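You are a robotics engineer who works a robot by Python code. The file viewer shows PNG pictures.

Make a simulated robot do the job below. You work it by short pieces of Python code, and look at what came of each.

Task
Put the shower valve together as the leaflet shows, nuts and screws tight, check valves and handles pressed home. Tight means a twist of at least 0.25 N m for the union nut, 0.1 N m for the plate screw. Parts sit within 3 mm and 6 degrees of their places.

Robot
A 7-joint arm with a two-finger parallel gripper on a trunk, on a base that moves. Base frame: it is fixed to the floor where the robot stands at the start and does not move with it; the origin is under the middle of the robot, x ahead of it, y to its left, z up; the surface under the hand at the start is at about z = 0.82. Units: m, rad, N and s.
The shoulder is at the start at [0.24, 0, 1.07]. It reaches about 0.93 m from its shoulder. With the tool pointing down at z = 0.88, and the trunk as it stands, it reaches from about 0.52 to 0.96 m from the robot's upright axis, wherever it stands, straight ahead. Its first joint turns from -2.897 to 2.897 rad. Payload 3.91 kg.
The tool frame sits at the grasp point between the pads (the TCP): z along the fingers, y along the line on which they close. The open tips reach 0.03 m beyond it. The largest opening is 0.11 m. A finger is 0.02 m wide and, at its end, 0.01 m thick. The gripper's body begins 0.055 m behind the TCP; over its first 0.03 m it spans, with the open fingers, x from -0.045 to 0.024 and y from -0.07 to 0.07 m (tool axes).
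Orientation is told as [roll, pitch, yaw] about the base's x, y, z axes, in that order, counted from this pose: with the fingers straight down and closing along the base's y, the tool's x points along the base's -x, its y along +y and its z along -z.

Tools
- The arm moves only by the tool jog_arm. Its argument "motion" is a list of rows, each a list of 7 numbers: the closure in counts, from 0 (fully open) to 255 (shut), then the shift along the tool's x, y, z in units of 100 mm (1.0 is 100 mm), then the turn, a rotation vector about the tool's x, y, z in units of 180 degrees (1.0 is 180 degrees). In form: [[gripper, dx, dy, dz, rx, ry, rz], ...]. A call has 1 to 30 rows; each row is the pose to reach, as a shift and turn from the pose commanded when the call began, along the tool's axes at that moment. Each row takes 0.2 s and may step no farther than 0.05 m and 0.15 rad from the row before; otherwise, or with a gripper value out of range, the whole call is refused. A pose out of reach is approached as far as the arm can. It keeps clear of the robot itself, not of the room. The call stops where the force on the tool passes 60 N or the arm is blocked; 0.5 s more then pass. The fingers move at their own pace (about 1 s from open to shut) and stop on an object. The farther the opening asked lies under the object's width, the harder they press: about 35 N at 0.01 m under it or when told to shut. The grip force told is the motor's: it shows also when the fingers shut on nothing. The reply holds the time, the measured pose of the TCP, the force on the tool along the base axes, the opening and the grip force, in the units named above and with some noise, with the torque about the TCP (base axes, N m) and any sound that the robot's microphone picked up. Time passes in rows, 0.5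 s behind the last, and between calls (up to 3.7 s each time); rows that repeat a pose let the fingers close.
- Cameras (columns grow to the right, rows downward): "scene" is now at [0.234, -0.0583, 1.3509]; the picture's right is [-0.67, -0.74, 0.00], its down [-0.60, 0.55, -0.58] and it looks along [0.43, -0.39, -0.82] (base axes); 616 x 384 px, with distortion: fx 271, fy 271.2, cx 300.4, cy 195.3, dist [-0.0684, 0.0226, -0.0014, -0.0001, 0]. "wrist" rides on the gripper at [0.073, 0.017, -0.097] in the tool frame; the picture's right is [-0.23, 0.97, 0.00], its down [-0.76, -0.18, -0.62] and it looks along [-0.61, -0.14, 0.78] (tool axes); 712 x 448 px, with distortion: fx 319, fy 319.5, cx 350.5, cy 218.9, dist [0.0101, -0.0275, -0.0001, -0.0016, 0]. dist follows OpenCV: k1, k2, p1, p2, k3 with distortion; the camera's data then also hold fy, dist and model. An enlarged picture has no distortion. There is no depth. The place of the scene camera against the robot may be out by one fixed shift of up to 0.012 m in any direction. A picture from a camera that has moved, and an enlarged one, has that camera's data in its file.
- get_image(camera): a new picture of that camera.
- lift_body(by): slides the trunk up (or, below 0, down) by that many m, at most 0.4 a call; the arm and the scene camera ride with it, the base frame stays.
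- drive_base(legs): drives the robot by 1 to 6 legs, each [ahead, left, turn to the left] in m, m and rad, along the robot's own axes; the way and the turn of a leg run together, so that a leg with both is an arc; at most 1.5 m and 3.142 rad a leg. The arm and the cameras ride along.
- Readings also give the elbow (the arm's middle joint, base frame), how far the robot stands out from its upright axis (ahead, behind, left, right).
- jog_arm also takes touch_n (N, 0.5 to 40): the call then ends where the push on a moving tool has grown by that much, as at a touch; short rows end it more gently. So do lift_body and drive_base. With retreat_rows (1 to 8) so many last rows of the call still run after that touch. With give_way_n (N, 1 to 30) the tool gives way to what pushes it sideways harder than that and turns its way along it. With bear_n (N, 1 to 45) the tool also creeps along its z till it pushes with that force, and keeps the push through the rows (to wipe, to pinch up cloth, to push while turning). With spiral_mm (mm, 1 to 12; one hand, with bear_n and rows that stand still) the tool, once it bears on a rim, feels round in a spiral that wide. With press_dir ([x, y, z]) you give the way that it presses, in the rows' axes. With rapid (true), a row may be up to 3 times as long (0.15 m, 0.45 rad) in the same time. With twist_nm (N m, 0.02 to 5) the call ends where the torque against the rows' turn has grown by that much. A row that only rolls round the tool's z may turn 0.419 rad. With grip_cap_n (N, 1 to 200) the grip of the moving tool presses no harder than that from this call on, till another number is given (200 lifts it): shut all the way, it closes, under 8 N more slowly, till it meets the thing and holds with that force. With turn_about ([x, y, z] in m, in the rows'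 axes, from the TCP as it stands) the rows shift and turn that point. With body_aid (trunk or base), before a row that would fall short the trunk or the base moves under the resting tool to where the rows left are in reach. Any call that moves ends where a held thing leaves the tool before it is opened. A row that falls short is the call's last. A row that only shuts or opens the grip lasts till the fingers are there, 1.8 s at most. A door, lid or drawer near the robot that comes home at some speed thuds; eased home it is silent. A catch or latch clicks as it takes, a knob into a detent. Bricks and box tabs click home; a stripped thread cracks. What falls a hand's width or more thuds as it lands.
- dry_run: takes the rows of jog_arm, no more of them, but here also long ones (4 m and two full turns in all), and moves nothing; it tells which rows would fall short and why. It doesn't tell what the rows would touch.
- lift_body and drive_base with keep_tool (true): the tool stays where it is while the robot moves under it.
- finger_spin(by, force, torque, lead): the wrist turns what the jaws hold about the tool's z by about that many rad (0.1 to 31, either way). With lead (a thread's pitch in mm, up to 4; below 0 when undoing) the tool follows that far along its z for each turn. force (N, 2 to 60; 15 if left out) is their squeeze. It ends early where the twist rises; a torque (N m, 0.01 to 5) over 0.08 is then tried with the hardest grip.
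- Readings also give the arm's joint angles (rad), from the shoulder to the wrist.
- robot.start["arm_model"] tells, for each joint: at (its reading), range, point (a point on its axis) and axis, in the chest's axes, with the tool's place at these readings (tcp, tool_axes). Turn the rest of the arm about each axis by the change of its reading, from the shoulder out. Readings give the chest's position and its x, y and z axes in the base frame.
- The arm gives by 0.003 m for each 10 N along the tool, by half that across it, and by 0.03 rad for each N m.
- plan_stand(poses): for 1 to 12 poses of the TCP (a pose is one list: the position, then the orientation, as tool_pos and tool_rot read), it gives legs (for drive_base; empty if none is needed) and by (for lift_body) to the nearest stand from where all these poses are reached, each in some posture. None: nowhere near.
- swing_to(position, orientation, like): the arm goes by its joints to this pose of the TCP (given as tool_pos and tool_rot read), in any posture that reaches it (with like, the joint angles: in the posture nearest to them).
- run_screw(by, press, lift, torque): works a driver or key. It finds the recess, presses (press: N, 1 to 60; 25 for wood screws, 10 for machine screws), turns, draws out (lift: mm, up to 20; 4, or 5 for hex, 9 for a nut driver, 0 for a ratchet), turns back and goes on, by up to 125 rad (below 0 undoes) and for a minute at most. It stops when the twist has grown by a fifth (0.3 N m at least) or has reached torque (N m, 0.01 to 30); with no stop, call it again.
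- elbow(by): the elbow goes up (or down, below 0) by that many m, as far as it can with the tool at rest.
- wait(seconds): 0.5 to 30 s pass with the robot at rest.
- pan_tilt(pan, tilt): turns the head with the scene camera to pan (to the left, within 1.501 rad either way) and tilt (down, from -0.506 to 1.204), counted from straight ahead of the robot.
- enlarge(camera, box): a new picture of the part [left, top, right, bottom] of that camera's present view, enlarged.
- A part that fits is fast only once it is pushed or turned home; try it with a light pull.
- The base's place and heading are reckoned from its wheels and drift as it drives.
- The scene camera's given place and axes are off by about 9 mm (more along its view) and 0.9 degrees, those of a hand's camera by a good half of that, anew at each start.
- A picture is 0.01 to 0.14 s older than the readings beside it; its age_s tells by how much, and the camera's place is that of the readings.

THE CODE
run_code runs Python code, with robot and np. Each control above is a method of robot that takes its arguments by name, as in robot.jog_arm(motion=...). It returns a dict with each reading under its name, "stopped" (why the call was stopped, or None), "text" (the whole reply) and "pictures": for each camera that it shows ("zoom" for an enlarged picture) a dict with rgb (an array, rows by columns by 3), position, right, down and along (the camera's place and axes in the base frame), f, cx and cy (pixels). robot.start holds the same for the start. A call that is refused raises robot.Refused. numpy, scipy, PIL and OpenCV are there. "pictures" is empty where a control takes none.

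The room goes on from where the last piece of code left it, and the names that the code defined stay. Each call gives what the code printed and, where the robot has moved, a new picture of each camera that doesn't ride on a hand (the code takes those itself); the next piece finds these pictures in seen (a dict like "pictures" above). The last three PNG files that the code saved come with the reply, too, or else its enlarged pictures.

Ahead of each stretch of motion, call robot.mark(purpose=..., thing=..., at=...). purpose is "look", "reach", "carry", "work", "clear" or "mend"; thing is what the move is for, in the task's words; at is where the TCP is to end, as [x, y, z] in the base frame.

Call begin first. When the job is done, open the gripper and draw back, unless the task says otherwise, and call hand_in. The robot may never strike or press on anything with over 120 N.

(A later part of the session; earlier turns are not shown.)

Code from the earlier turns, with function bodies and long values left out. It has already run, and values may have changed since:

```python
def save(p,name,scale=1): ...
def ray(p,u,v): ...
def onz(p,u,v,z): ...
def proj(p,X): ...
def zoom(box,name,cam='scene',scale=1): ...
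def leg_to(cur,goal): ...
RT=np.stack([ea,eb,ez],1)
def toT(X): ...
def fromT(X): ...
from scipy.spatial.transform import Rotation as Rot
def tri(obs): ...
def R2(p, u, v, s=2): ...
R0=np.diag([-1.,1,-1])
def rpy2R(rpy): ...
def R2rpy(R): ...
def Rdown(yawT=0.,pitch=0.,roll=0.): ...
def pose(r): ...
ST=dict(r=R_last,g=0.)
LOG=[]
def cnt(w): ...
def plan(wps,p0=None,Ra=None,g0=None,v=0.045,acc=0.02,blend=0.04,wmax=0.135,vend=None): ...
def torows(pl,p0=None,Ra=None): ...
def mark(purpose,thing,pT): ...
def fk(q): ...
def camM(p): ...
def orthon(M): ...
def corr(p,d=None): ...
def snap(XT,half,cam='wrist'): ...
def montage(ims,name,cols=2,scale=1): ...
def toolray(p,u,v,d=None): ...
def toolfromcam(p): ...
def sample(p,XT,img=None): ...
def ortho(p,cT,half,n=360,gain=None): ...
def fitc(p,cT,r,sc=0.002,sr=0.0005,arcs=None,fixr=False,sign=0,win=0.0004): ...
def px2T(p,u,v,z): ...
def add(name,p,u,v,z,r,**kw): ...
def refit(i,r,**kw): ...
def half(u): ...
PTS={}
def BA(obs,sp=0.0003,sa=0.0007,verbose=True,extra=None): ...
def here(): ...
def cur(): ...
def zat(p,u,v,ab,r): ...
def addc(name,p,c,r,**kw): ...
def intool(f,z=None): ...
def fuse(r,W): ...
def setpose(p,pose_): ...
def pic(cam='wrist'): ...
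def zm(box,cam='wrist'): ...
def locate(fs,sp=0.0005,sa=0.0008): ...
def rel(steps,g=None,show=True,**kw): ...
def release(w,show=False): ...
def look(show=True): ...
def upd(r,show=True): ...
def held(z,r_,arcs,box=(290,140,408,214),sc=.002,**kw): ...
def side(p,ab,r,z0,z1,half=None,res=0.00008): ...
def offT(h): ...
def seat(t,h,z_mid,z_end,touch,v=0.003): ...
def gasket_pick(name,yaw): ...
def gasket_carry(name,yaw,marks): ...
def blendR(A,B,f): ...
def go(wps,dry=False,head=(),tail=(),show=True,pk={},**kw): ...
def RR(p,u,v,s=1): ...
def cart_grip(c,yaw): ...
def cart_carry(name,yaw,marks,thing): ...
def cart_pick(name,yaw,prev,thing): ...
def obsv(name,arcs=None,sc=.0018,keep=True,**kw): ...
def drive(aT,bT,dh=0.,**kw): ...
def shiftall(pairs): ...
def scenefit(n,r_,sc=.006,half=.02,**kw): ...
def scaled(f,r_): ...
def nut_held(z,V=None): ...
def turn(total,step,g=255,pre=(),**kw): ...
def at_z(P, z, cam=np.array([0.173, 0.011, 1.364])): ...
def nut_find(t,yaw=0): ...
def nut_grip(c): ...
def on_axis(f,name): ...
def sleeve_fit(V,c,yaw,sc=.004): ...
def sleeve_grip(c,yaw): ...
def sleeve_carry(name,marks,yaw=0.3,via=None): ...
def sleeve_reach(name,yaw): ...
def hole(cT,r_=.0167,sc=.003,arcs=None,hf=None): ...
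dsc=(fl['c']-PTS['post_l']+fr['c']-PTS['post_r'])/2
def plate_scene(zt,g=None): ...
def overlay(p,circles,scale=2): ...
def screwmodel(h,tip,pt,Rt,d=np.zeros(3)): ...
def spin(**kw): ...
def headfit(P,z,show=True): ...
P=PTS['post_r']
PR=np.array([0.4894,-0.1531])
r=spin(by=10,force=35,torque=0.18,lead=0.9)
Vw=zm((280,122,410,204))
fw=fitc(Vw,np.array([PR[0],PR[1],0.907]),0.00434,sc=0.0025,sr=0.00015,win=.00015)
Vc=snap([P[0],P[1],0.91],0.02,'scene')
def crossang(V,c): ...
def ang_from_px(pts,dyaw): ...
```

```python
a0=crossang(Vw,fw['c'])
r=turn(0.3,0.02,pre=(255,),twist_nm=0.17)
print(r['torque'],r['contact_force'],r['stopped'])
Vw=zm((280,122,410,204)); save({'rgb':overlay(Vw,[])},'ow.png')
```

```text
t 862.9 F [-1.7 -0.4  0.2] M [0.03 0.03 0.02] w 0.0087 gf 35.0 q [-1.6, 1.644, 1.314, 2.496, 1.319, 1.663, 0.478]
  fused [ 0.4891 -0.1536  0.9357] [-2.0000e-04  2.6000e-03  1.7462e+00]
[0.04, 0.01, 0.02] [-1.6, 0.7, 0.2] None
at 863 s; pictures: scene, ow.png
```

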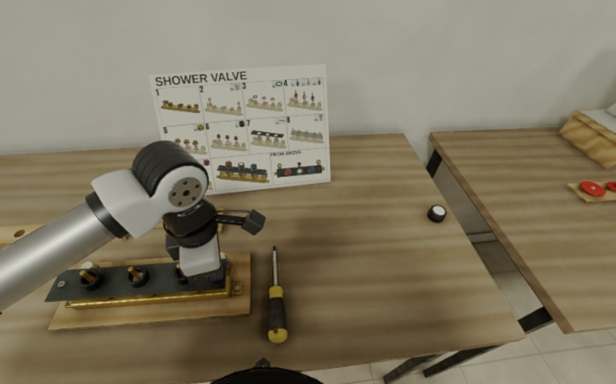

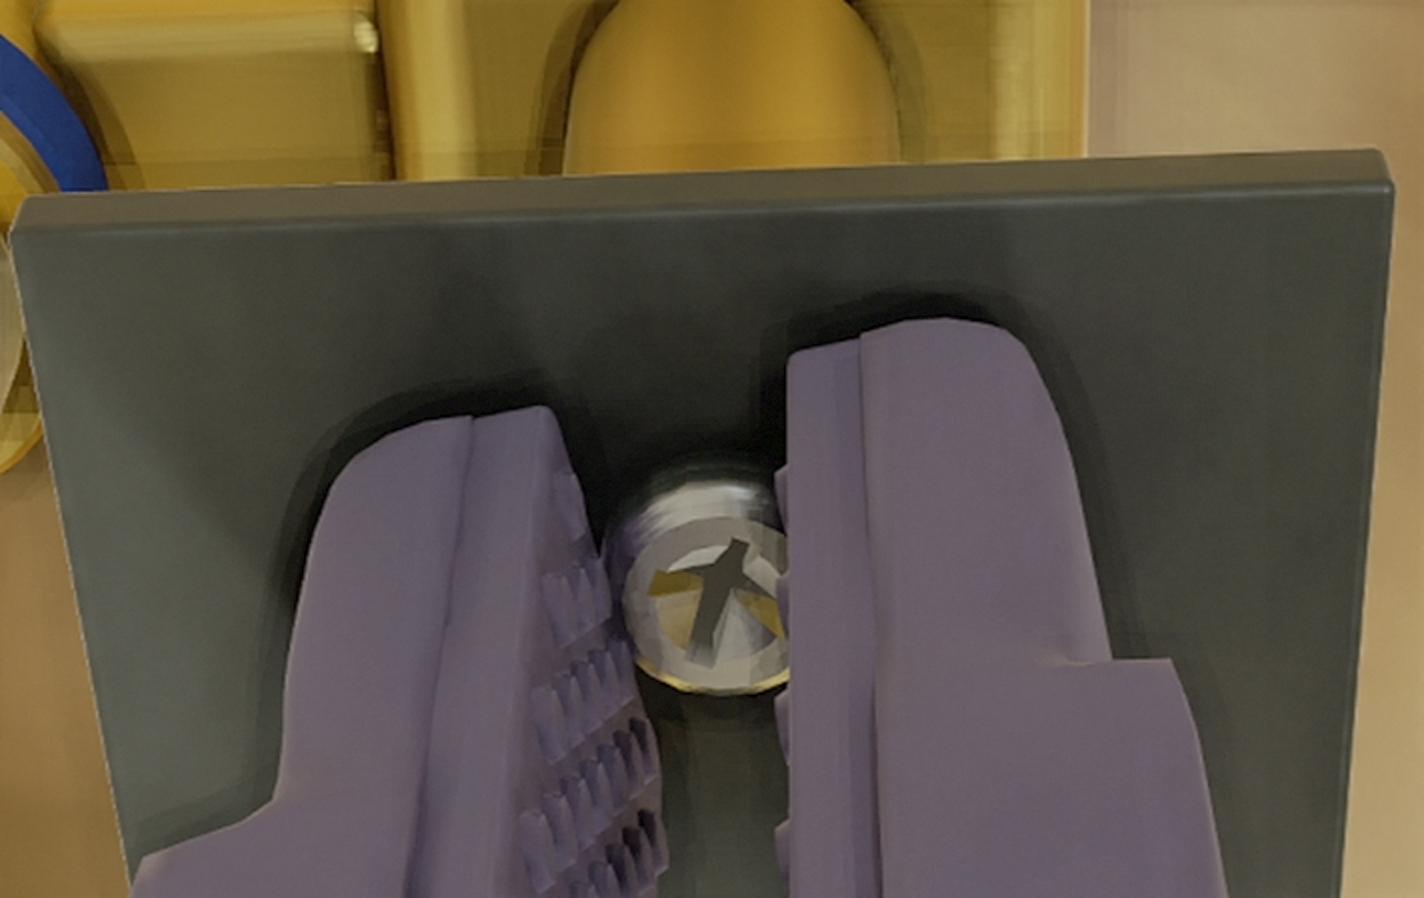

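```python
print('px',ang_from_px([(653,582),(739,541),(782,625),(700,665)],0))
fw=fitc(Vw,np.array([0.4892,-0.1531,0.907]),0.00434,sc=0.001,sr=0.0001,win=.00015,arcs=[(180,360),(0,100)]); print(fw['c'].round(4),fw['r'],intool(fw).round(4),crossang(Vw,fw['c']))
montage([fw['im']],'fit.png',1,2)
for L in LOG[-12:]: print(L['clock'],toT(L['tool_pos']).round(4),L['torque'],L['gripper_width'],L['stopped'])
```

```text
px (np.float64(68.64008916723276), array([0.0031, 0.0033, 0.003 , 0.0033]))
[ 0.4892 -0.1527  0.907 ] 0.0043818563952904635 [-0.0009 -0.0003  0.0287] 59.86140651524643
528.1 [0.4928 0.1161 0.9402] [0.08, 0.06, -0.02] 0.0095 None
592.4 [0.4918 0.1164 0.9389] [0.03, 0.01, 0.01] 0.0169 None
667.3 [0.4914 0.1166 0.9344] [0.01, 0.0, -0.01] 0.0158 the twist at the wrist rose to the torque asked for
670.0 [0.6643 0.2803 0.884 ] [-0.02, 0.02, -0.01] 0.0216 None
671.3 [0.6654 0.2803 0.8726] [0.01, -0.03, -0.02] 0.019 None
672.3 [0.6654 0.2797 0.8728] [-0.02, -0.03, -0.02] 0.0088 None
676.6 [ 0.4905 -0.1529  0.963 ] [-0.02, 0.02, 0.02] 0.0088 None
679.2 [ 0.4887 -0.1529  0.9395] [-0.01, -0.05, 0.0] 0.0088 stopped in row 9: the force on the tool changed by as much as was asked; the commanded pose now lies on the row's line, as far along as the tool got
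738.9 [ 0.4889 -0.1538  0.9381] [-0.02, 0.01, 0.04] 0.0163 None
802.5 [ 0.4899 -0.1538  0.9364] [0.03, 0.01, -0.01] 0.0166 None
858.7 [ 0.4899 -0.1538  0.9364] [0.01, -0.04, -0.01] 0.0162 None
862.9 [ 0.4898 -0.1537  0.9364] [0.04, 0.01, 0.02] 0.0087 None
at 863 s; pictures: fit.png
```

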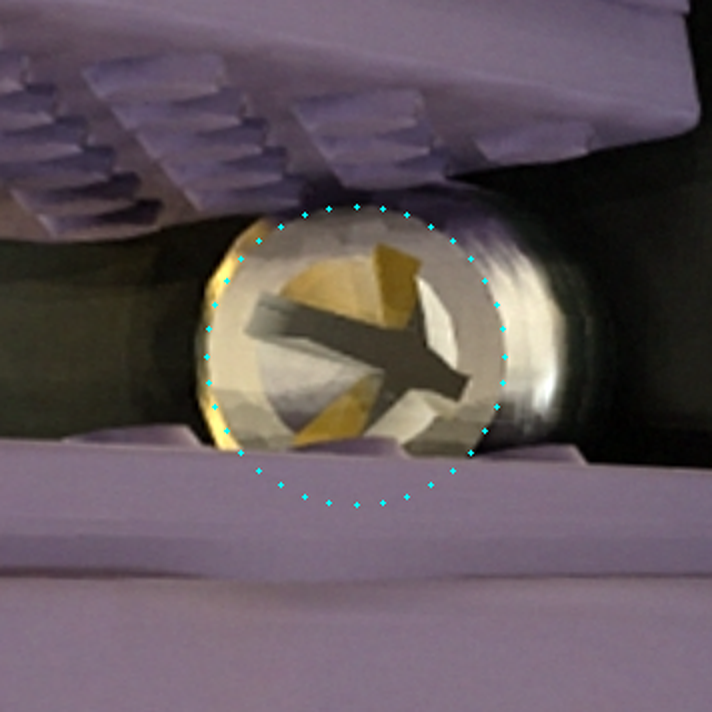

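```python
y0=Rot.from_matrix(RT.T@cur()[1]@R0.T).as_euler('xyz')[2]
r=turn(0.6,0.06,twist_nm=0.135)
print(r['torque'],r['contact_force'],r['stopped'], 'turned',y0-Rot.from_matrix(RT.T@cur()[1]@R0.T).as_euler('xyz')[2])
Vw=zm((280,122,410,204))
fw=fitc(Vw,np.array([0.4892,-0.1531,0.907]),0.00434,sc=0.001,sr=0.0001,win=.00015,arcs=[(180,360),(0,80)]); print(fw['c'].round(4),fw['r'],intool(fw).round(4))
montage([fw['im']],'fit.png',1,2)
```

```text
t 864.3 F [-0.6 -0.6  0.4] M [ 0.02  0.   -0.02] w 0.0092 gf 35.4 q [-1.595, 1.621, 1.307, 2.498, 1.33, 1.686, 0.689]
   > stopped in row 6: the torque grew by the amount asked; the commanded pose is now the measured one
  fused [ 0.4893 -0.1533  0.9357] [-1.8000e-03 -2.0000e-04  1.5284e+00]
[0.02, -0.01, -0.02] [-0.8, -0.1, 0.4] stopped in row 6: the torque grew by the amount asked; the commanded pose is now the measured one turned 0.21778376432446223
[ 0.4897 -0.1524  0.907 ] 0.004363651753784411 [-0.0009 -0.0003  0.0287]
at 864 s; pictures: scene, fit.png
```

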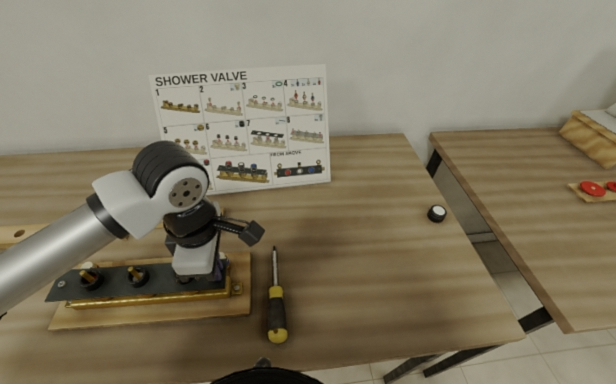

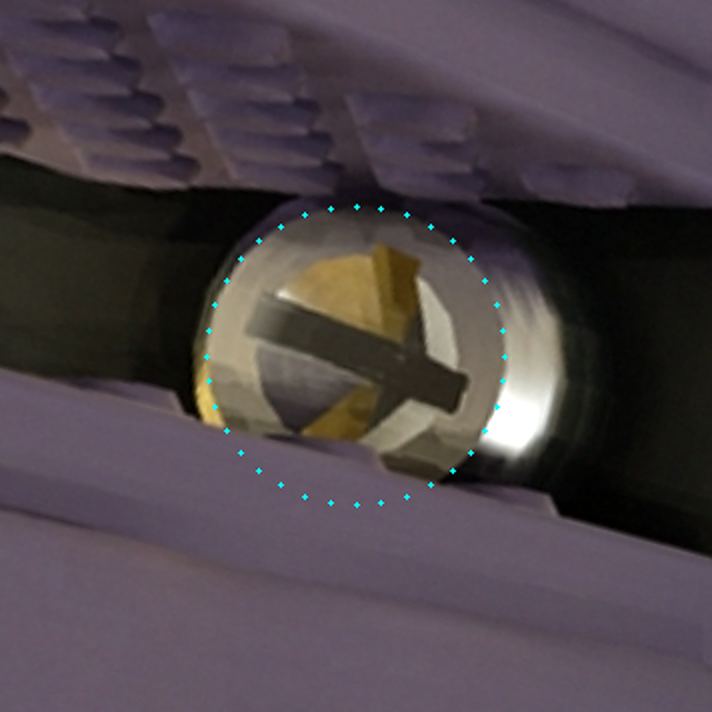

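```python
pic('scene')
Vh=snap(PTS['white'],0.03,'scene')
fwh=fitc(Vh,np.array([0.6279,-0.6669,0.845]),0.0135,sr=.002,sc=.008,win=.0003); print(fwh['c'].round(4),fwh['r'],fwh['err'])
L1=zm((165,150,270,200),'scene'); L2=zm((250,145,335,195),'scene')
montage([overlay(Vh,[],1),fwh['im'],overlay(L1,[],1),overlay(L2,[],1)],'m.png',2,1.3)
```

```text
[ 0.6283 -0.6654  0.845 ] 0.014211814289276061 0.024222072340146852
at 864 s; pictures: m.png
```

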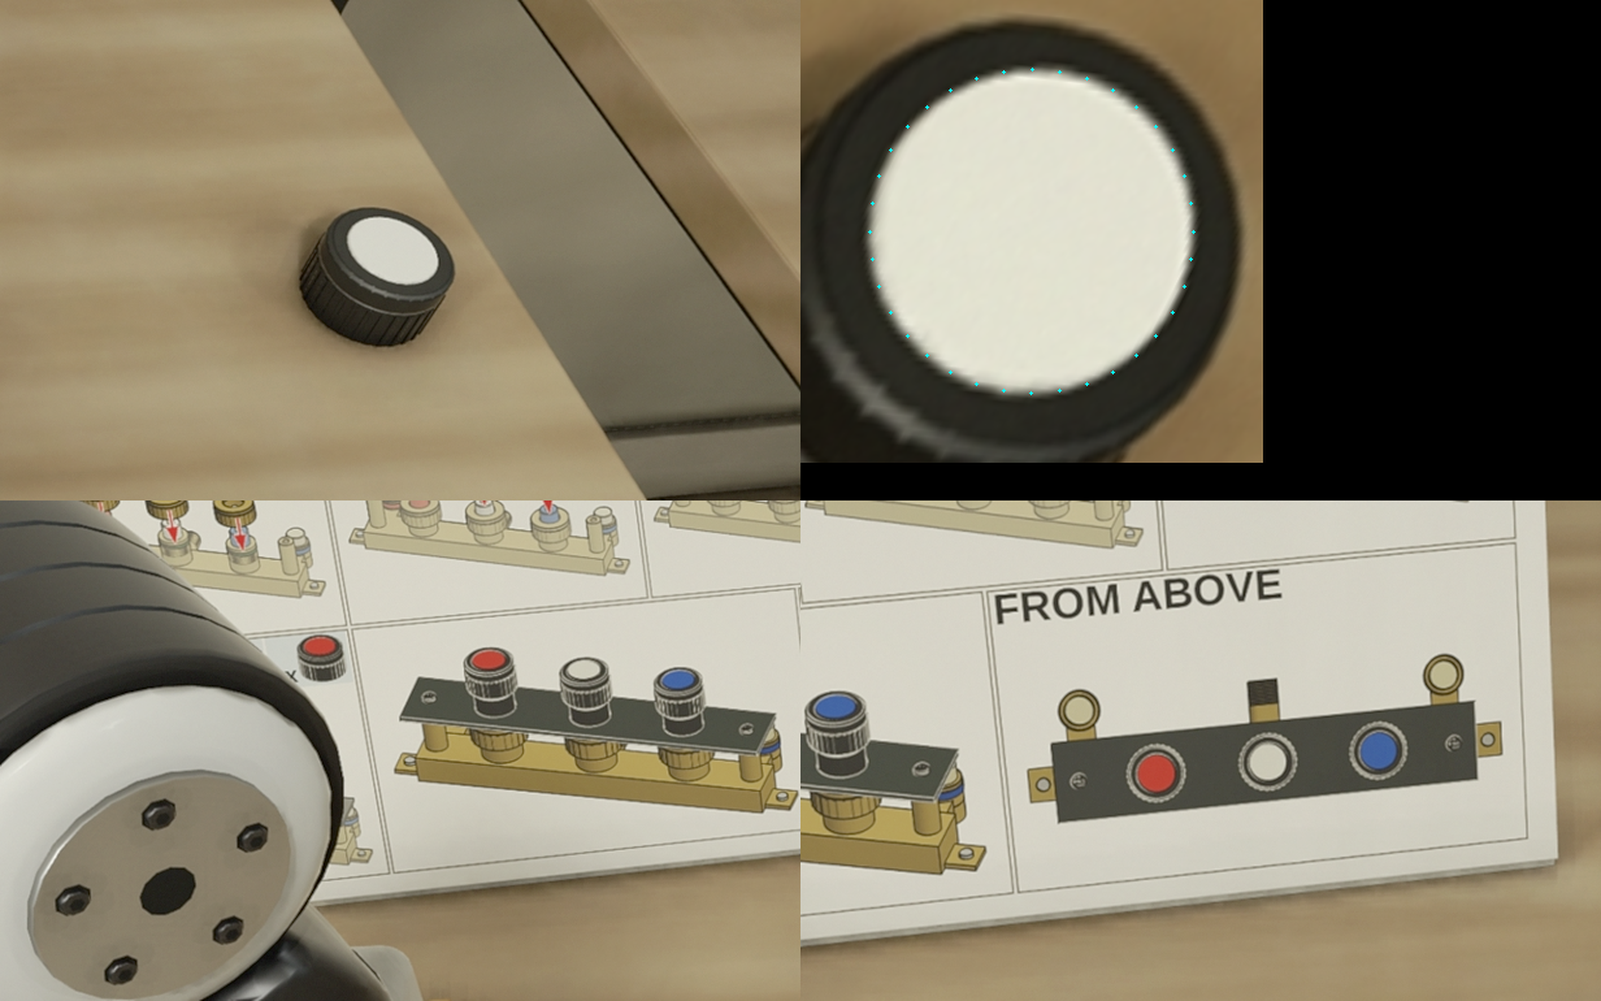

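```python
p=toT(cur()[0]); Wh=np.array([0.6283,-0.6650])
mark('clear','plate screw',[p[0],p[1],0.965])
release(0.02)
mark('reach','white handle',[Wh[0],Wh[1],0.856])
wps=[([p[0],p[1],0.968],None,cnt(0.025)),([p[0]+0.03,p[1]-0.10,0.975],Rdown(1.4),cnt(0.04)),([Wh[0]-0.005,Wh[1]+0.02,0.935],Rdown(0.9),cnt(0.066)),([Wh[0],Wh[1],0.892],Rdown(0.9),cnt(0.066))]
go(wps,pk=dict(v=0.045,acc=0.012,blend=0.025,vend=0.005),dry=True)
r=go(wps,pk=dict(v=0.045,acc=0.012,blend=0.025,vend=0.005))
V=snap([Wh[0],Wh[1],0.84],0.035)
f=fitc(V,np.array([Wh[0],Wh[1],0.845]),0.0142,sr=.0008,sc=.005,win=.0002); print(f['c'].round(4),f['r'],f['err'],intool(f).round(4))
ow=toT(corr(V)['position']); oc=toT(corr(Vh)['position'])-dsc
dw=f['c']-ow; dc=fwh['c']-dsc-oc
print(tri([(ow,dw/np.linalg.norm(dw)),(oc,dc/np.linalg.norm(dc))]))
montage([overlay(V,[],1),f['im'],side(V,f['c'],0.021,0.812,0.852,res=0.0001)],'m.png',2,1.3)
```

```text
> mean force: [-0.01, 0.0, -0.1]
17 every row is in reach
t 869.2 F [ 0.7 -0.1  0.3] M [-0.01 -0.01  0.03] w 0.0659 gf 0.1 q [0.065, 1.719, 1.644, 1.463, 1.415, 1.513, 0.724]
  fused [ 0.6277 -0.6647  0.8934] [-1.200e-03  8.000e-04  8.995e-01]
[ 0.6273 -0.6645  0.845 ] 0.013948246543510168 0.015286668366237995 [0.     0.0005 0.0484]
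(array([ 0.62763057, -0.66439629,  0.84526448]), [np.float64(0.00038546656780867725), np.float64(0.0003854665678085324)])
at 869 s; pictures: scene, m.png
```

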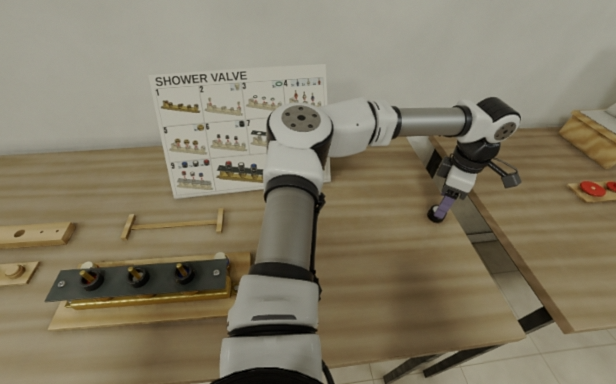

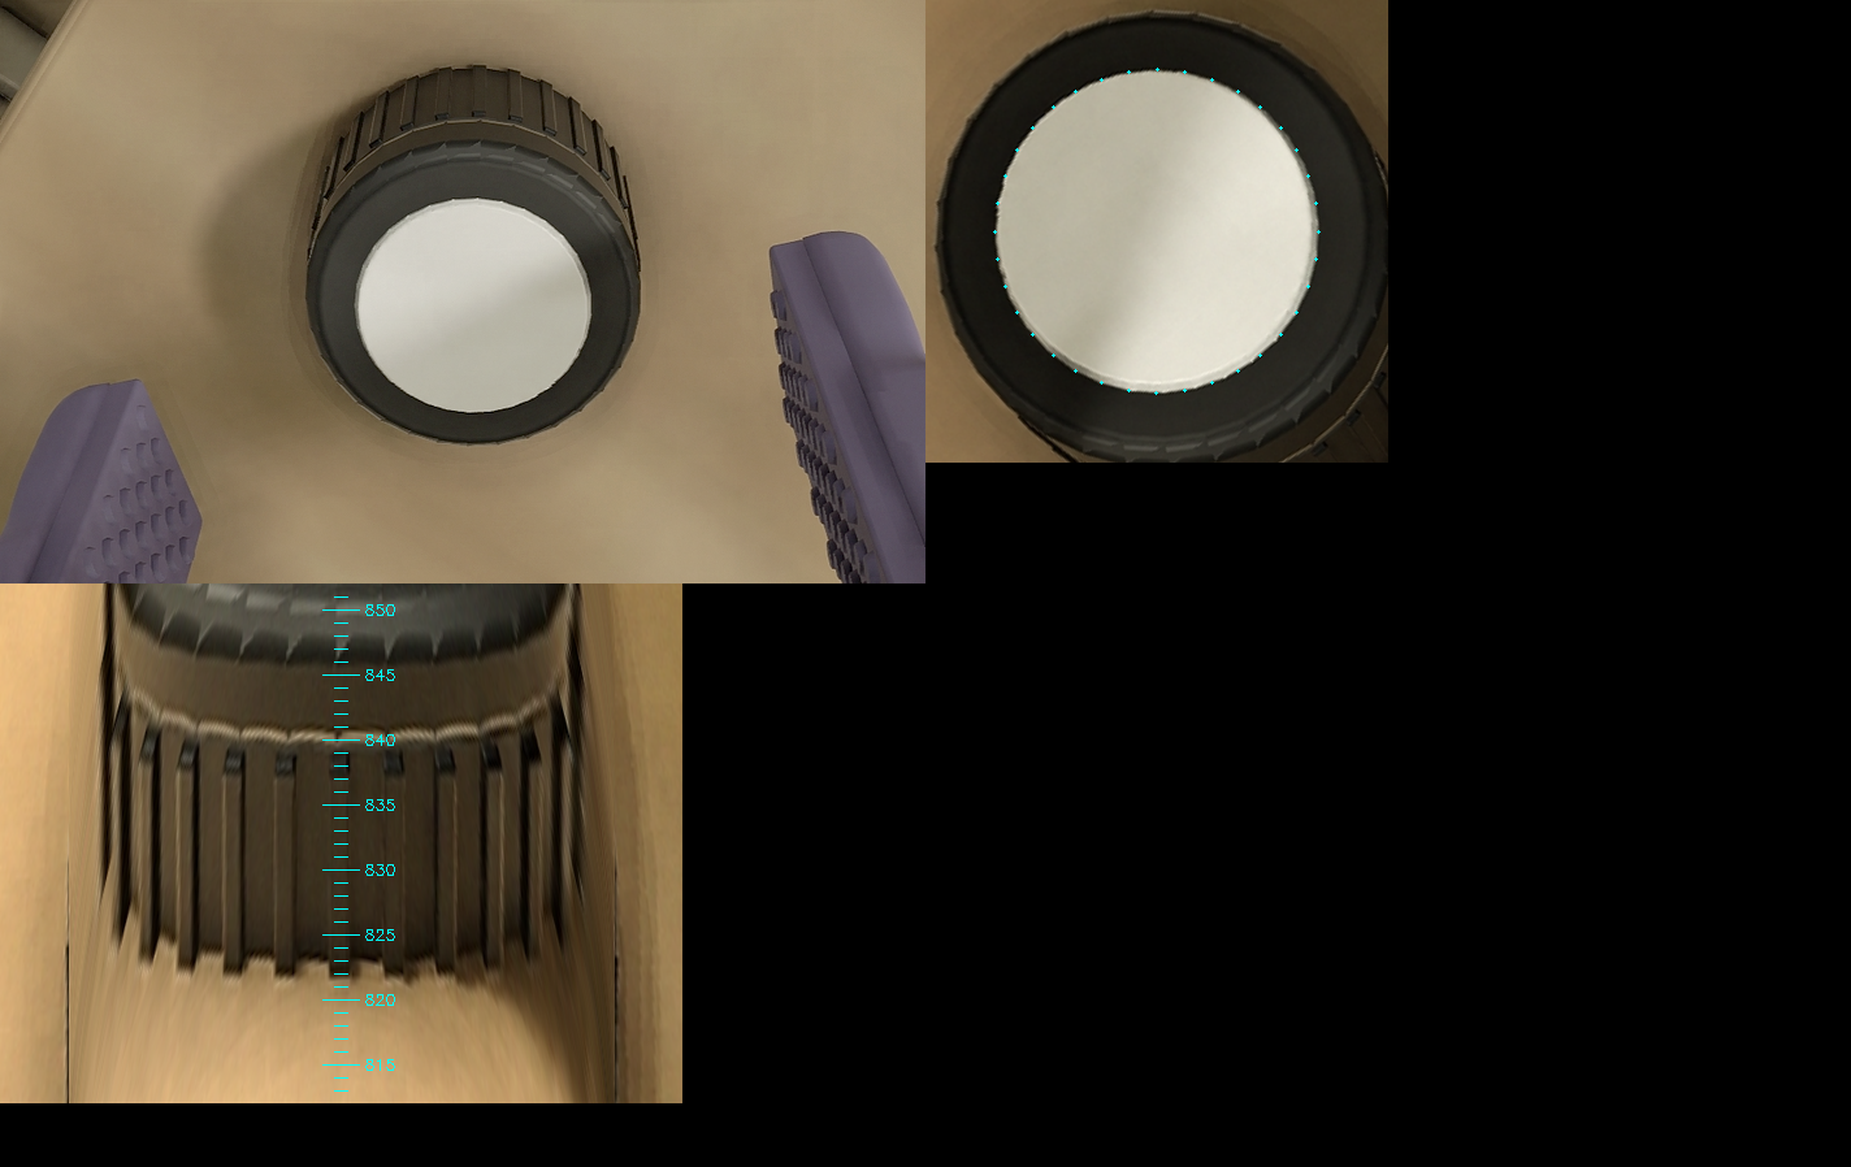

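```python
r=go([([0.6273,-0.6643,0.855],None,cnt(0.052))],tail=(255,),pk=dict(v=0.015,acc=0.008,blend=0.002,vend=0.003))
hw=held(0.010,0.01395,None,box=(260,110,440,223))
montage([hw['p']['rgb'],hw['im']],'fit.png',2)
```

```text
t 871.5 F [ 0.1 -0.2  0.8] M [ 0.01 -0.01 -0.01] w 0.0386 gf 34.5 q [0.068, 1.672, 1.689, 1.47, 1.461, 1.463, 0.716]
  fused [ 0.6279 -0.6657  0.8548] [-0.0027 -0.0014  0.8989]
  held r 0.01404 in tool [-0.0006 -0.0003  0.01  ]
at 872 s; pictures: scene, fit.png
```

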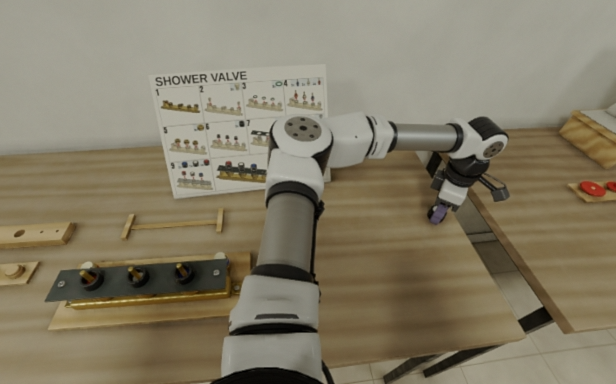

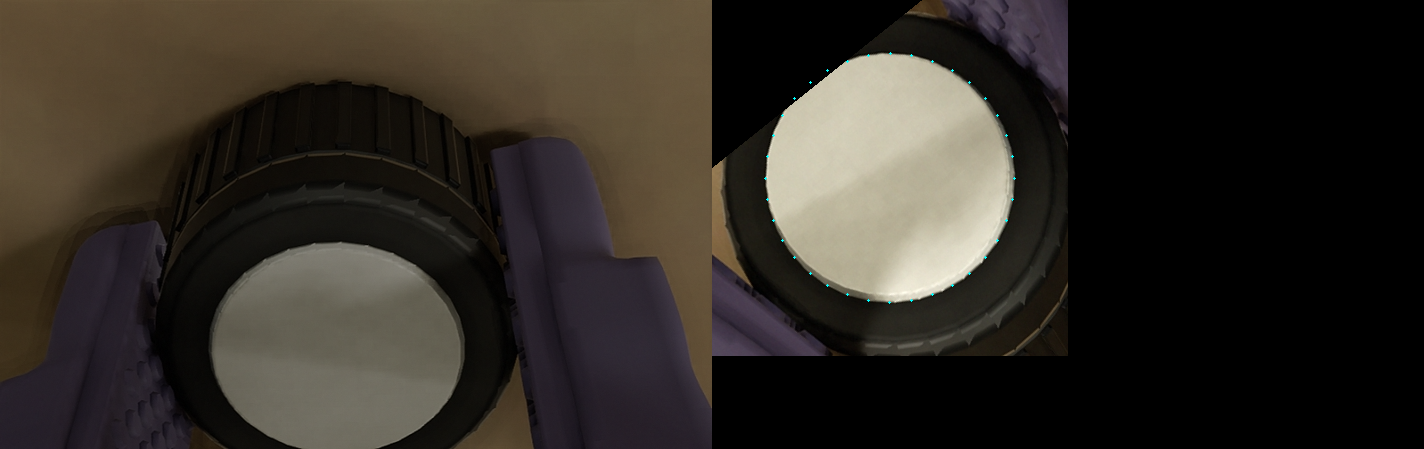

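```python
pic('scene'); ims=[]
for n in ('boss_l','boss_c','boss_r'):
    c=np.array([PTS[n][0],PTS[n][1],0.9385])+dsc
    Vt=snap(c,0.012,'scene'); f=fitc(Vt,c,0.0036,sr=.0005,sc=.002,win=.0002); ims.append(f['im'])
    c2=np.array([PTS[n][0],PTS[n][1],0.9195])+dsc
    f2=fitc(snap(c2,0.025,'scene'),c2,0.0125,sr=.001,sc=.002,win=.0002); ims.append(f2['im'])
    print(n,((f['c']-c)*1e3).round(2),round(f['r'],5),'sleeve',((f2['c']-c2)*1e3).round(2),round(f2['r'],5))
montage(ims,'fit.png',2)
p=toT(cur()[0]); B=PTS['boss_c']; hh=[-0.0005,-0.0003,0.035]
o=toT(Rdown(0.9)@np.array(hh)); t=B[:2]-o[:2]
mark('carry','white handle',[t[0],t[1],0.975])
wps=[([p[0],p[1],0.89],),([p[0]-0.02,p[1]+0.12,0.985],Rdown(0.9)),([t[0]+0.01,t[1]-0.13,1.015],),([t[0],t[1],1.015],),([t[0],t[1],0.990],)]
r=go(wps,pk=dict(v=0.045,acc=0.012,blend=0.025,vend=0.004))
save({'rgb':overlay(ST['wrist'],[])},'w.png')
pic('scene'); Vc=snap([B[0],B[1],0.945],0.04,'scene'); save({'rgb':overlay(Vc,[])},'oc.png')
```

```text
boss_l [0.94 0.58 0.  ] 0.004 sleeve [ 0.35 -0.88  0.  ] 0.0115
boss_c [1.62 0.76 0.  ] 0.004 sleeve [0.36 0.64 0.  ] 0.01258
boss_r [1.49 0.53 0.  ] 0.00407 sleeve [-0.12  0.2   0.  ] 0.01152
t 876.1 F [0.  0.  0.3] M [ 0.   -0.02 -0.01] w 0.0386 gf 35.1 q [-1.866, 1.752, 1.262, 2.232, 1.237, 1.693, 1.826]
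  fused [ 0.49   -0.016   0.9876] [-0.0022 -0.0011  0.899 ]
at 876 s; pictures: scene, fit.png, w.png, oc.png
```

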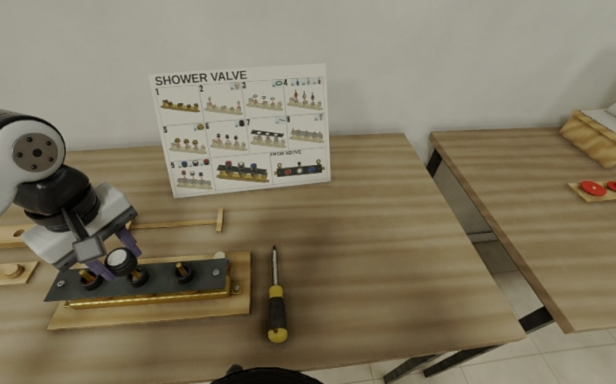

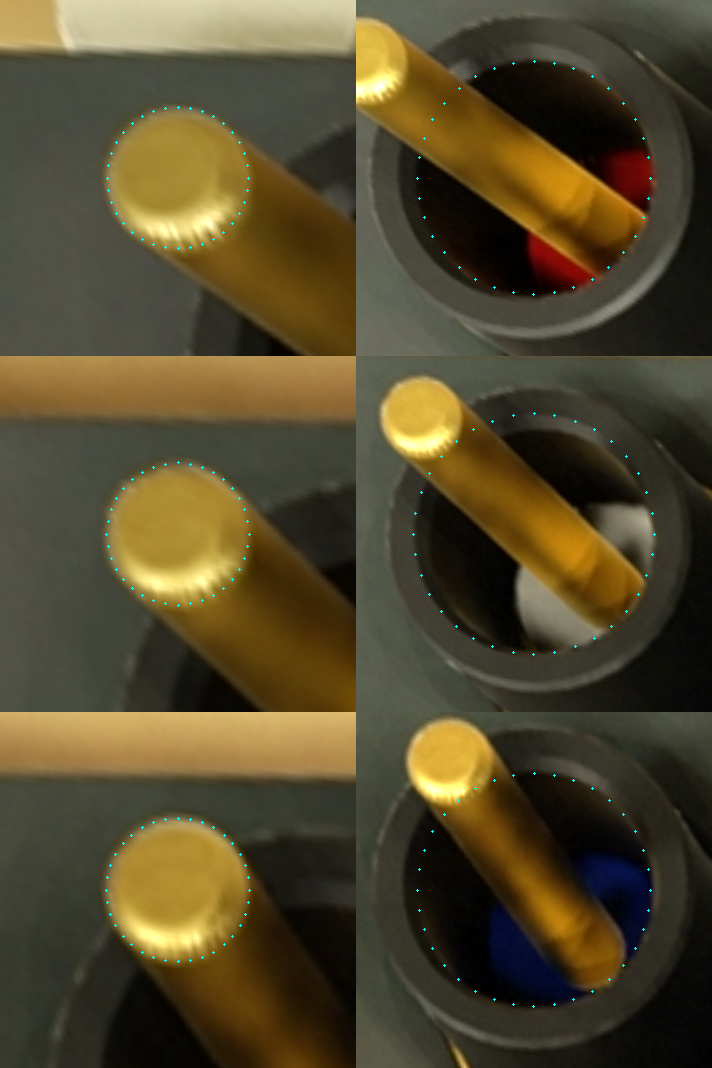

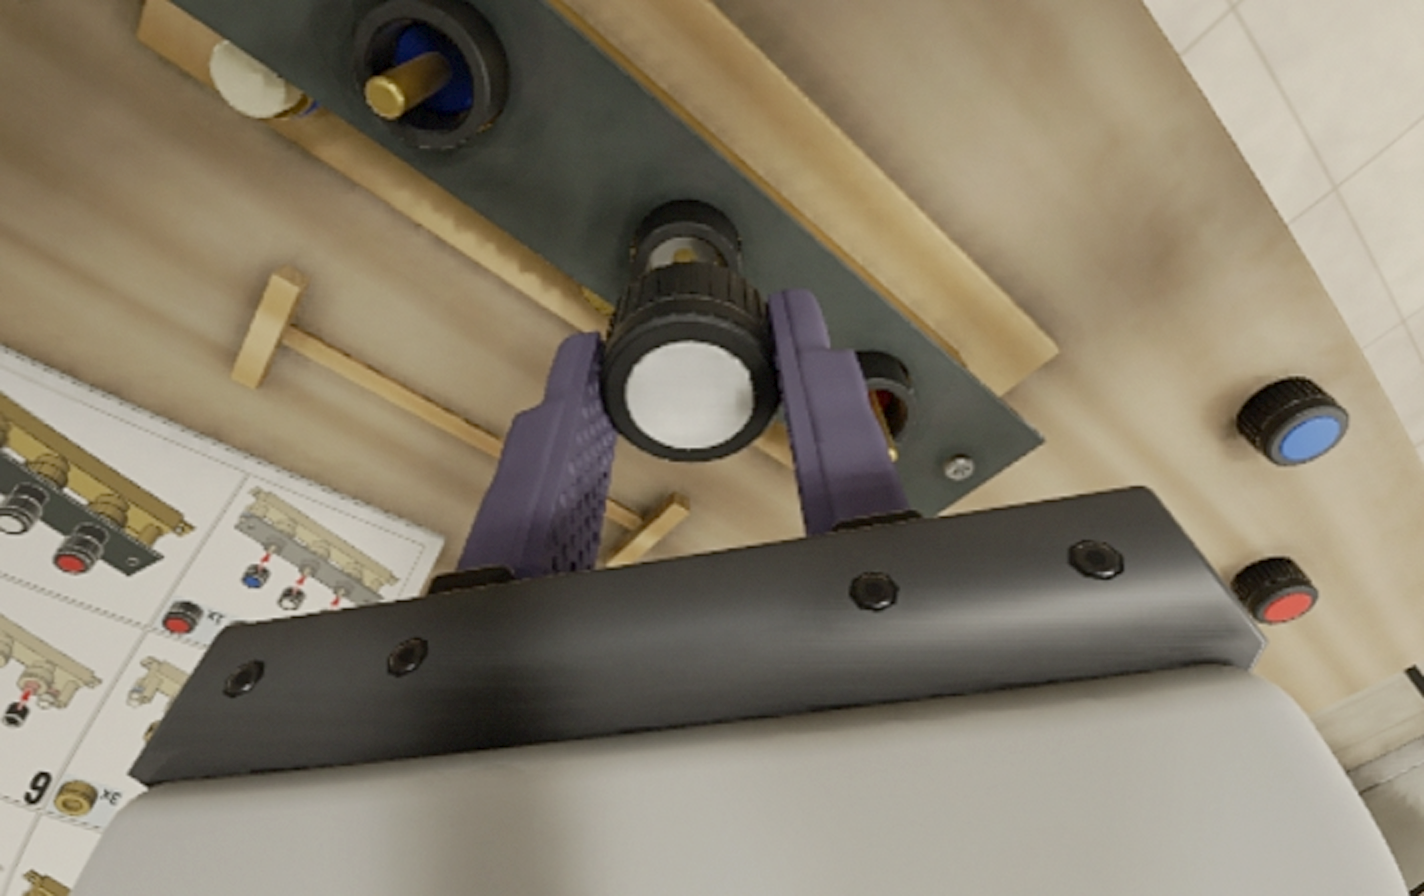

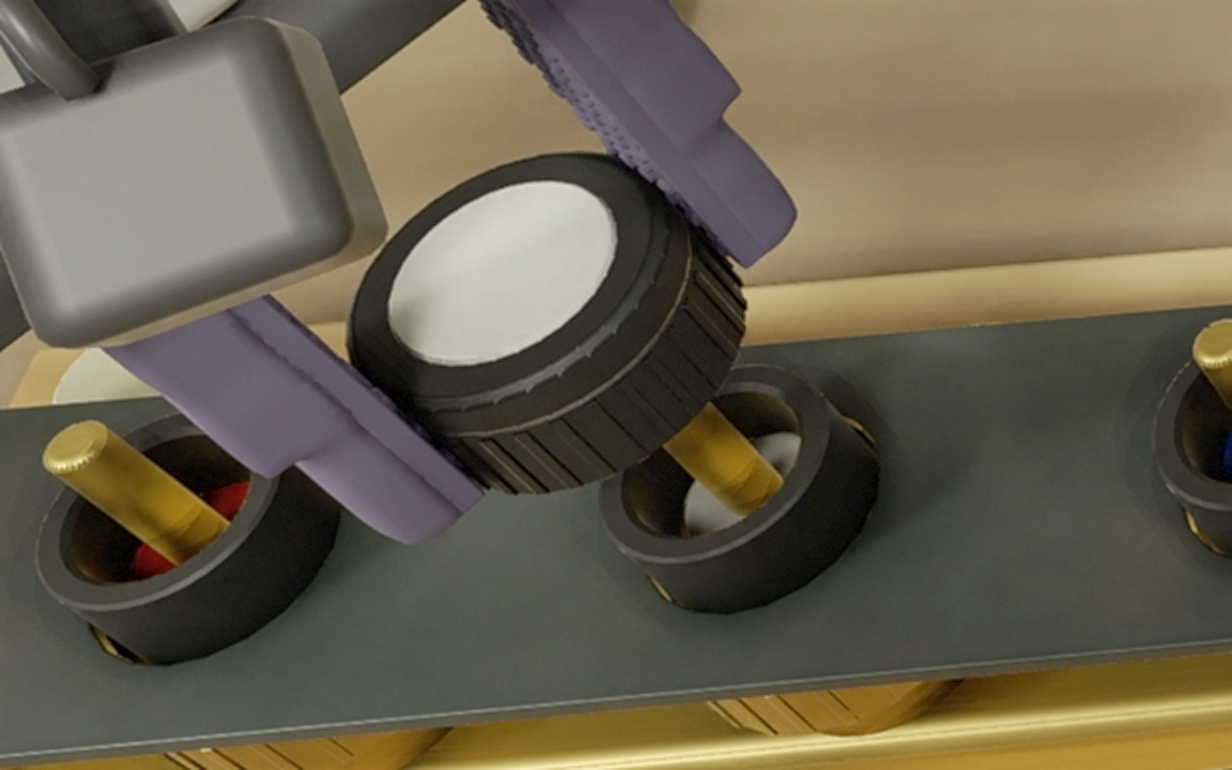

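```python
def tipfit(n,cam,z=0.939):
    c=np.array([PTS[n][0],PTS[n][1],z])+(dsc if cam=='scene' else 0)
    Vt=snap(c,0.012,cam); f=fitc(Vt,c,0.004,sr=.0002,sc=.003,win=.0002); print(cam,n,((f['c']-c)*1e3).round(2),round(f['r'],5),round(f['err'],3)); return f
def tri2(fw,fc):
    ow=toT(corr(fw['p'])['position']); oc=toT(corr(fc['p'])['position'])-dsc
    dw=fw['c']-ow; dc=fc['c']-dsc-oc
    X,e=tri([(ow,dw/np.linalg.norm(dw)),(oc,dc/np.linalg.norm(dc))]); print('  tri',X.round(4),round(e[0],5)); return X
fw=tipfit('boss_r','wrist'); fc=tipfit('boss_r','scene'); X=tri2(fw,fc); print(PTS['boss_r'])
fl=tipfit('boss_l','scene')
hw=held(0.0098,0.014,None,box=(255,125,435,238))
fd=fitc(Vc,hw['c']+dsc,0.014,sr=.0003,sc=.003,win=.0002); print('disc wrist',hw['c'].round(4),'scene',(fd['c']-dsc).round(4),fd['r']); Xd=tri2(hw,fd)
c2=np.array([B[0],B[1],0.9195]); fs=fitc(snap(c2,0.025),c2,0.0155,sr=.0008,sc=.002,win=.0002,arcs=[(170,290)]); print('sleeve',((fs['c']-c2)*1e3).round(2),fs['r'])
montage([fw['im'],fc['im'],hw['im'],fd['im'],fs['im']],'fit.png',3,1.5)
```

```text
wrist boss_r [ 1.31 -0.66  0.  ] 0.00404 0.005
scene boss_r [1.2  0.29 0.  ] 0.00405 0.009
  tri [ 0.4905 -0.0982  0.9404] 0.00015
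[ 0.48993048 -0.09788998  0.88412943]
scene boss_l [0.6  0.24 0.  ] 0.00404 0.012
  held r 0.01403 in tool [-0.0006 -0.0002  0.0098]
disc wrist [ 0.4906 -0.0157  0.9778] scene [ 0.4902 -0.0152  0.9778] 0.014073460734989945
  tri [ 0.4892 -0.0165  0.9798] 0.00023
sleeve [ 0.43 -0.12  0.  ] 0.016124167285224443
at 876 s; pictures: fit.png
```

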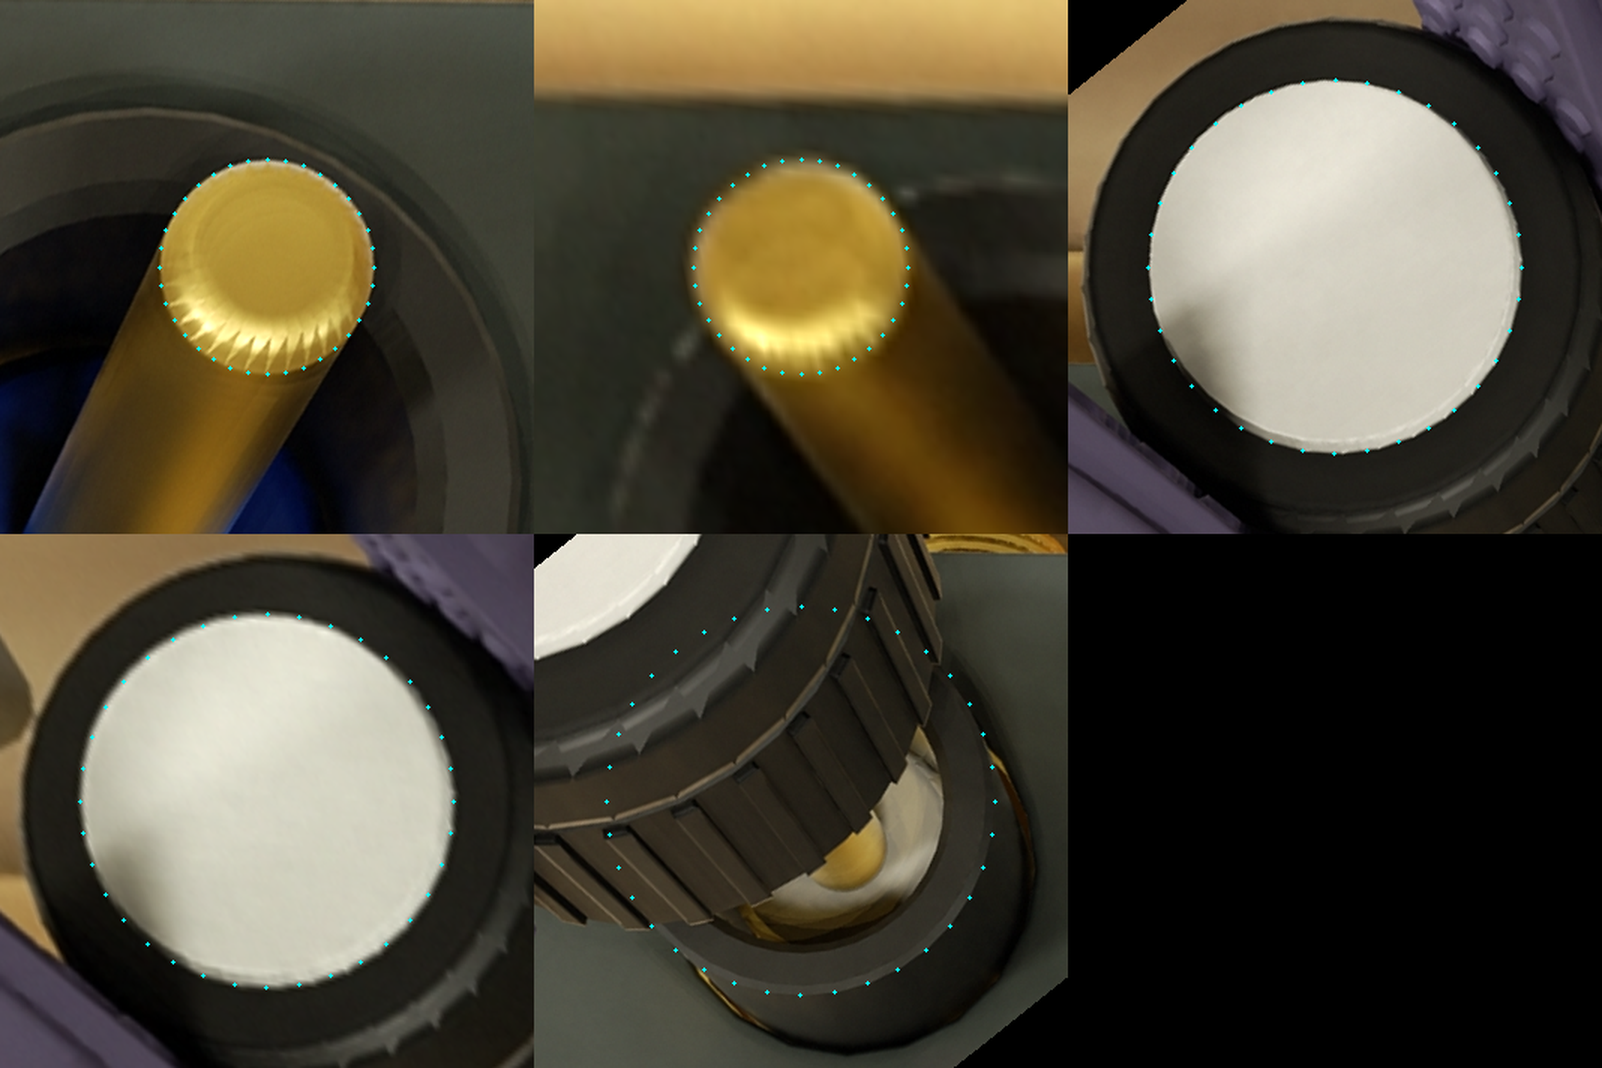

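```python
hh=[-0.0006,-0.0002,0.035]; o=offT(hh); t=np.array([0.4913,-0.0181])-o[:2]; print(t)
r=go([([t[0],t[1],0.983],),([t[0],t[1],0.950],)],pk=dict(v=0.004,acc=0.004,blend=0.002,vend=0.002),touch_n=8)
hw=held(0.0098,0.014,None,box=(255,125,435,238))
pic('scene'); Vc=snap([B[0],B[1],0.935],0.04,'scene'); save({'rgb':overlay(Vc,[])},'oc.png')
```

```text
[ 0.49068463 -0.01842779]
t 878.8 F [ 0.2  0.9 -0.1] M [-0.   -0.06  0.01] w 0.0386 gf 34.9 q [-1.862, 1.719, 1.326, 2.264, 1.3, 1.658, 1.81]
   > heard: snap
   > stopped in row 11: the force on the tool changed by as much as was asked; the commanded pose now lies on the row's line, as far along as the tool got
  fused [ 0.491  -0.0191  0.9593] [-0.0031 -0.0009  0.8989]
  held r 0.01403 in tool [-0.0006 -0.0002  0.0098]
at 879 s; pictures: scene, oc.png
```

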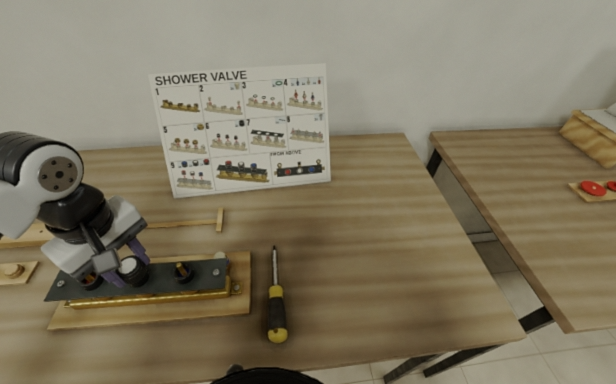

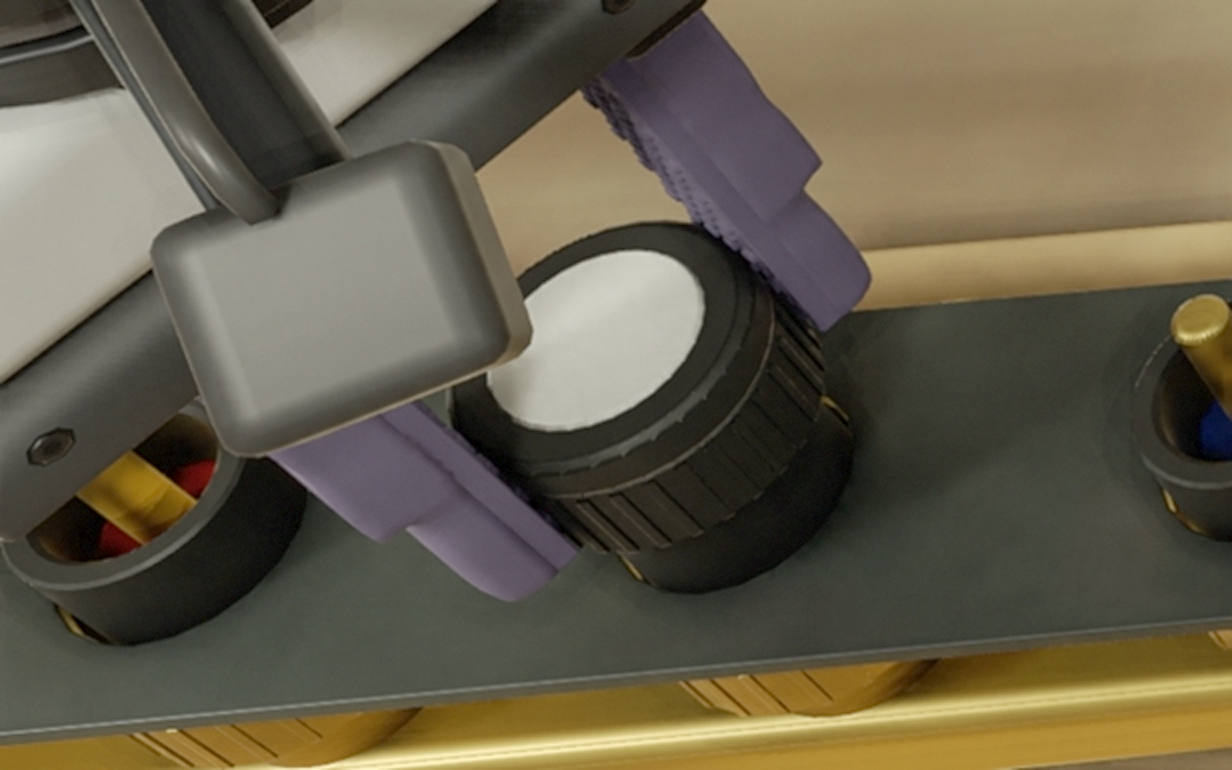

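```python
p=toT(cur()[0]); mark('work','white handle',[p[0],p[1],p[2]])
r=rel([(0,0,-0.002),(0,0,-0.004),(0,0,-0.006)],touch_n=14)
z1=toT(cur()[0])[2]; Fz=r['contact_force'][2]
d=(Fz+4.5)*0.0003+0.0004
r=rel([(0,0,d*0.6),(0,0,d),(0,0,d),(0,0,d)])
hw=held(0.0098,0.014,None,box=(255,125,435,238)); print(z1,toT(cur()[0])[2],d)
```

```text
t 880.1 F [ 0.1 -0.3  0.3] M [-0.02 -0.1   0.04] w 0.0386 gf 34.5 q [-1.862, 1.719, 1.326, 2.264, 1.302, 1.658, 1.81]
   > stopped in row 3: the force on the tool changed by as much as was asked; the commanded pose now lies on the row's line, as far along as the tool got
  fused [ 0.4911 -0.019   0.9593] [-0.0029 -0.0017  0.8989]
t 881.0 F [ 3.8  3.4 -3.3] M [ 0.03 -0.05  0.02] w 0.0386 gf 34.7 q [-1.864, 1.717, 1.325, 2.265, 1.302, 1.658, 1.808]
   > mean force: [4.05, -0.32, -1.94]
  fused [ 0.491  -0.0189  0.9592] [-0.0034 -0.0023  0.9003]
  held r 0.01403 in tool [-0.0006 -0.0003  0.0098]
0.9592555973847449 0.9592159197797366 0.0018399999999999998
at 881 s; pictures: scene, 674_zoom.png
```

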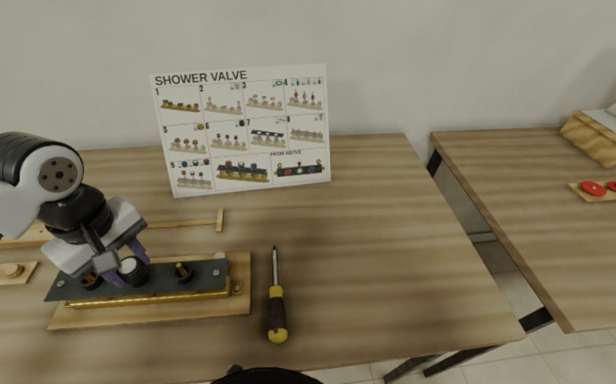

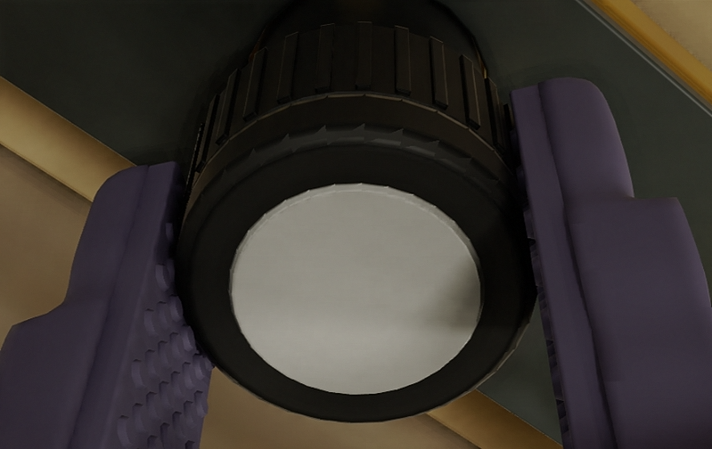

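```python
r=rel([(0.0004,0.0003,0.001),(0.0004,0.0003,0.001),(0.0004,0.0003,0.001)])
hw=held(0.0098,0.014,None,box=(255,125,435,238))
# meanwhile: where the blue and red handles are, from this wrist picture
for n in ('blue','red'):
    try:
        c=np.array([PTS[n][0],PTS[n][1],0.845]); f=fitc(snap(c,0.03),c,0.014,sr=.0004,sc=.005,win=.0003); print(n,f['c'].round(4),f['r'],f['err'])
    except Exception as e: print(n,e)
```

```text
t 881.7 F [-0.5  0.9 -8. ] M [ 0.02 -0.07  0.04] w 0.0386 gf 34.5 q [-1.862, 1.719, 1.325, 2.264, 1.3, 1.658, 1.81]
   > mean force: [1.01, 0.16, -6.92]
  fused [ 0.4911 -0.0191  0.9593] [-3.100e-03 -3.000e-04  8.991e-01]
  held r 0.01402 in tool [-0.0006 -0.0002  0.0098]
blue [0.3903 0.3006 0.845 ] 0.013562296632944858 0.025837004273243126
red [0.4556 0.4432 0.845 ] 0.013635047520024219 0.028394211764181873
at 882 s; pictures: scene, 678_zoom.png, 679_zoom.png, 680_zoom.png
```

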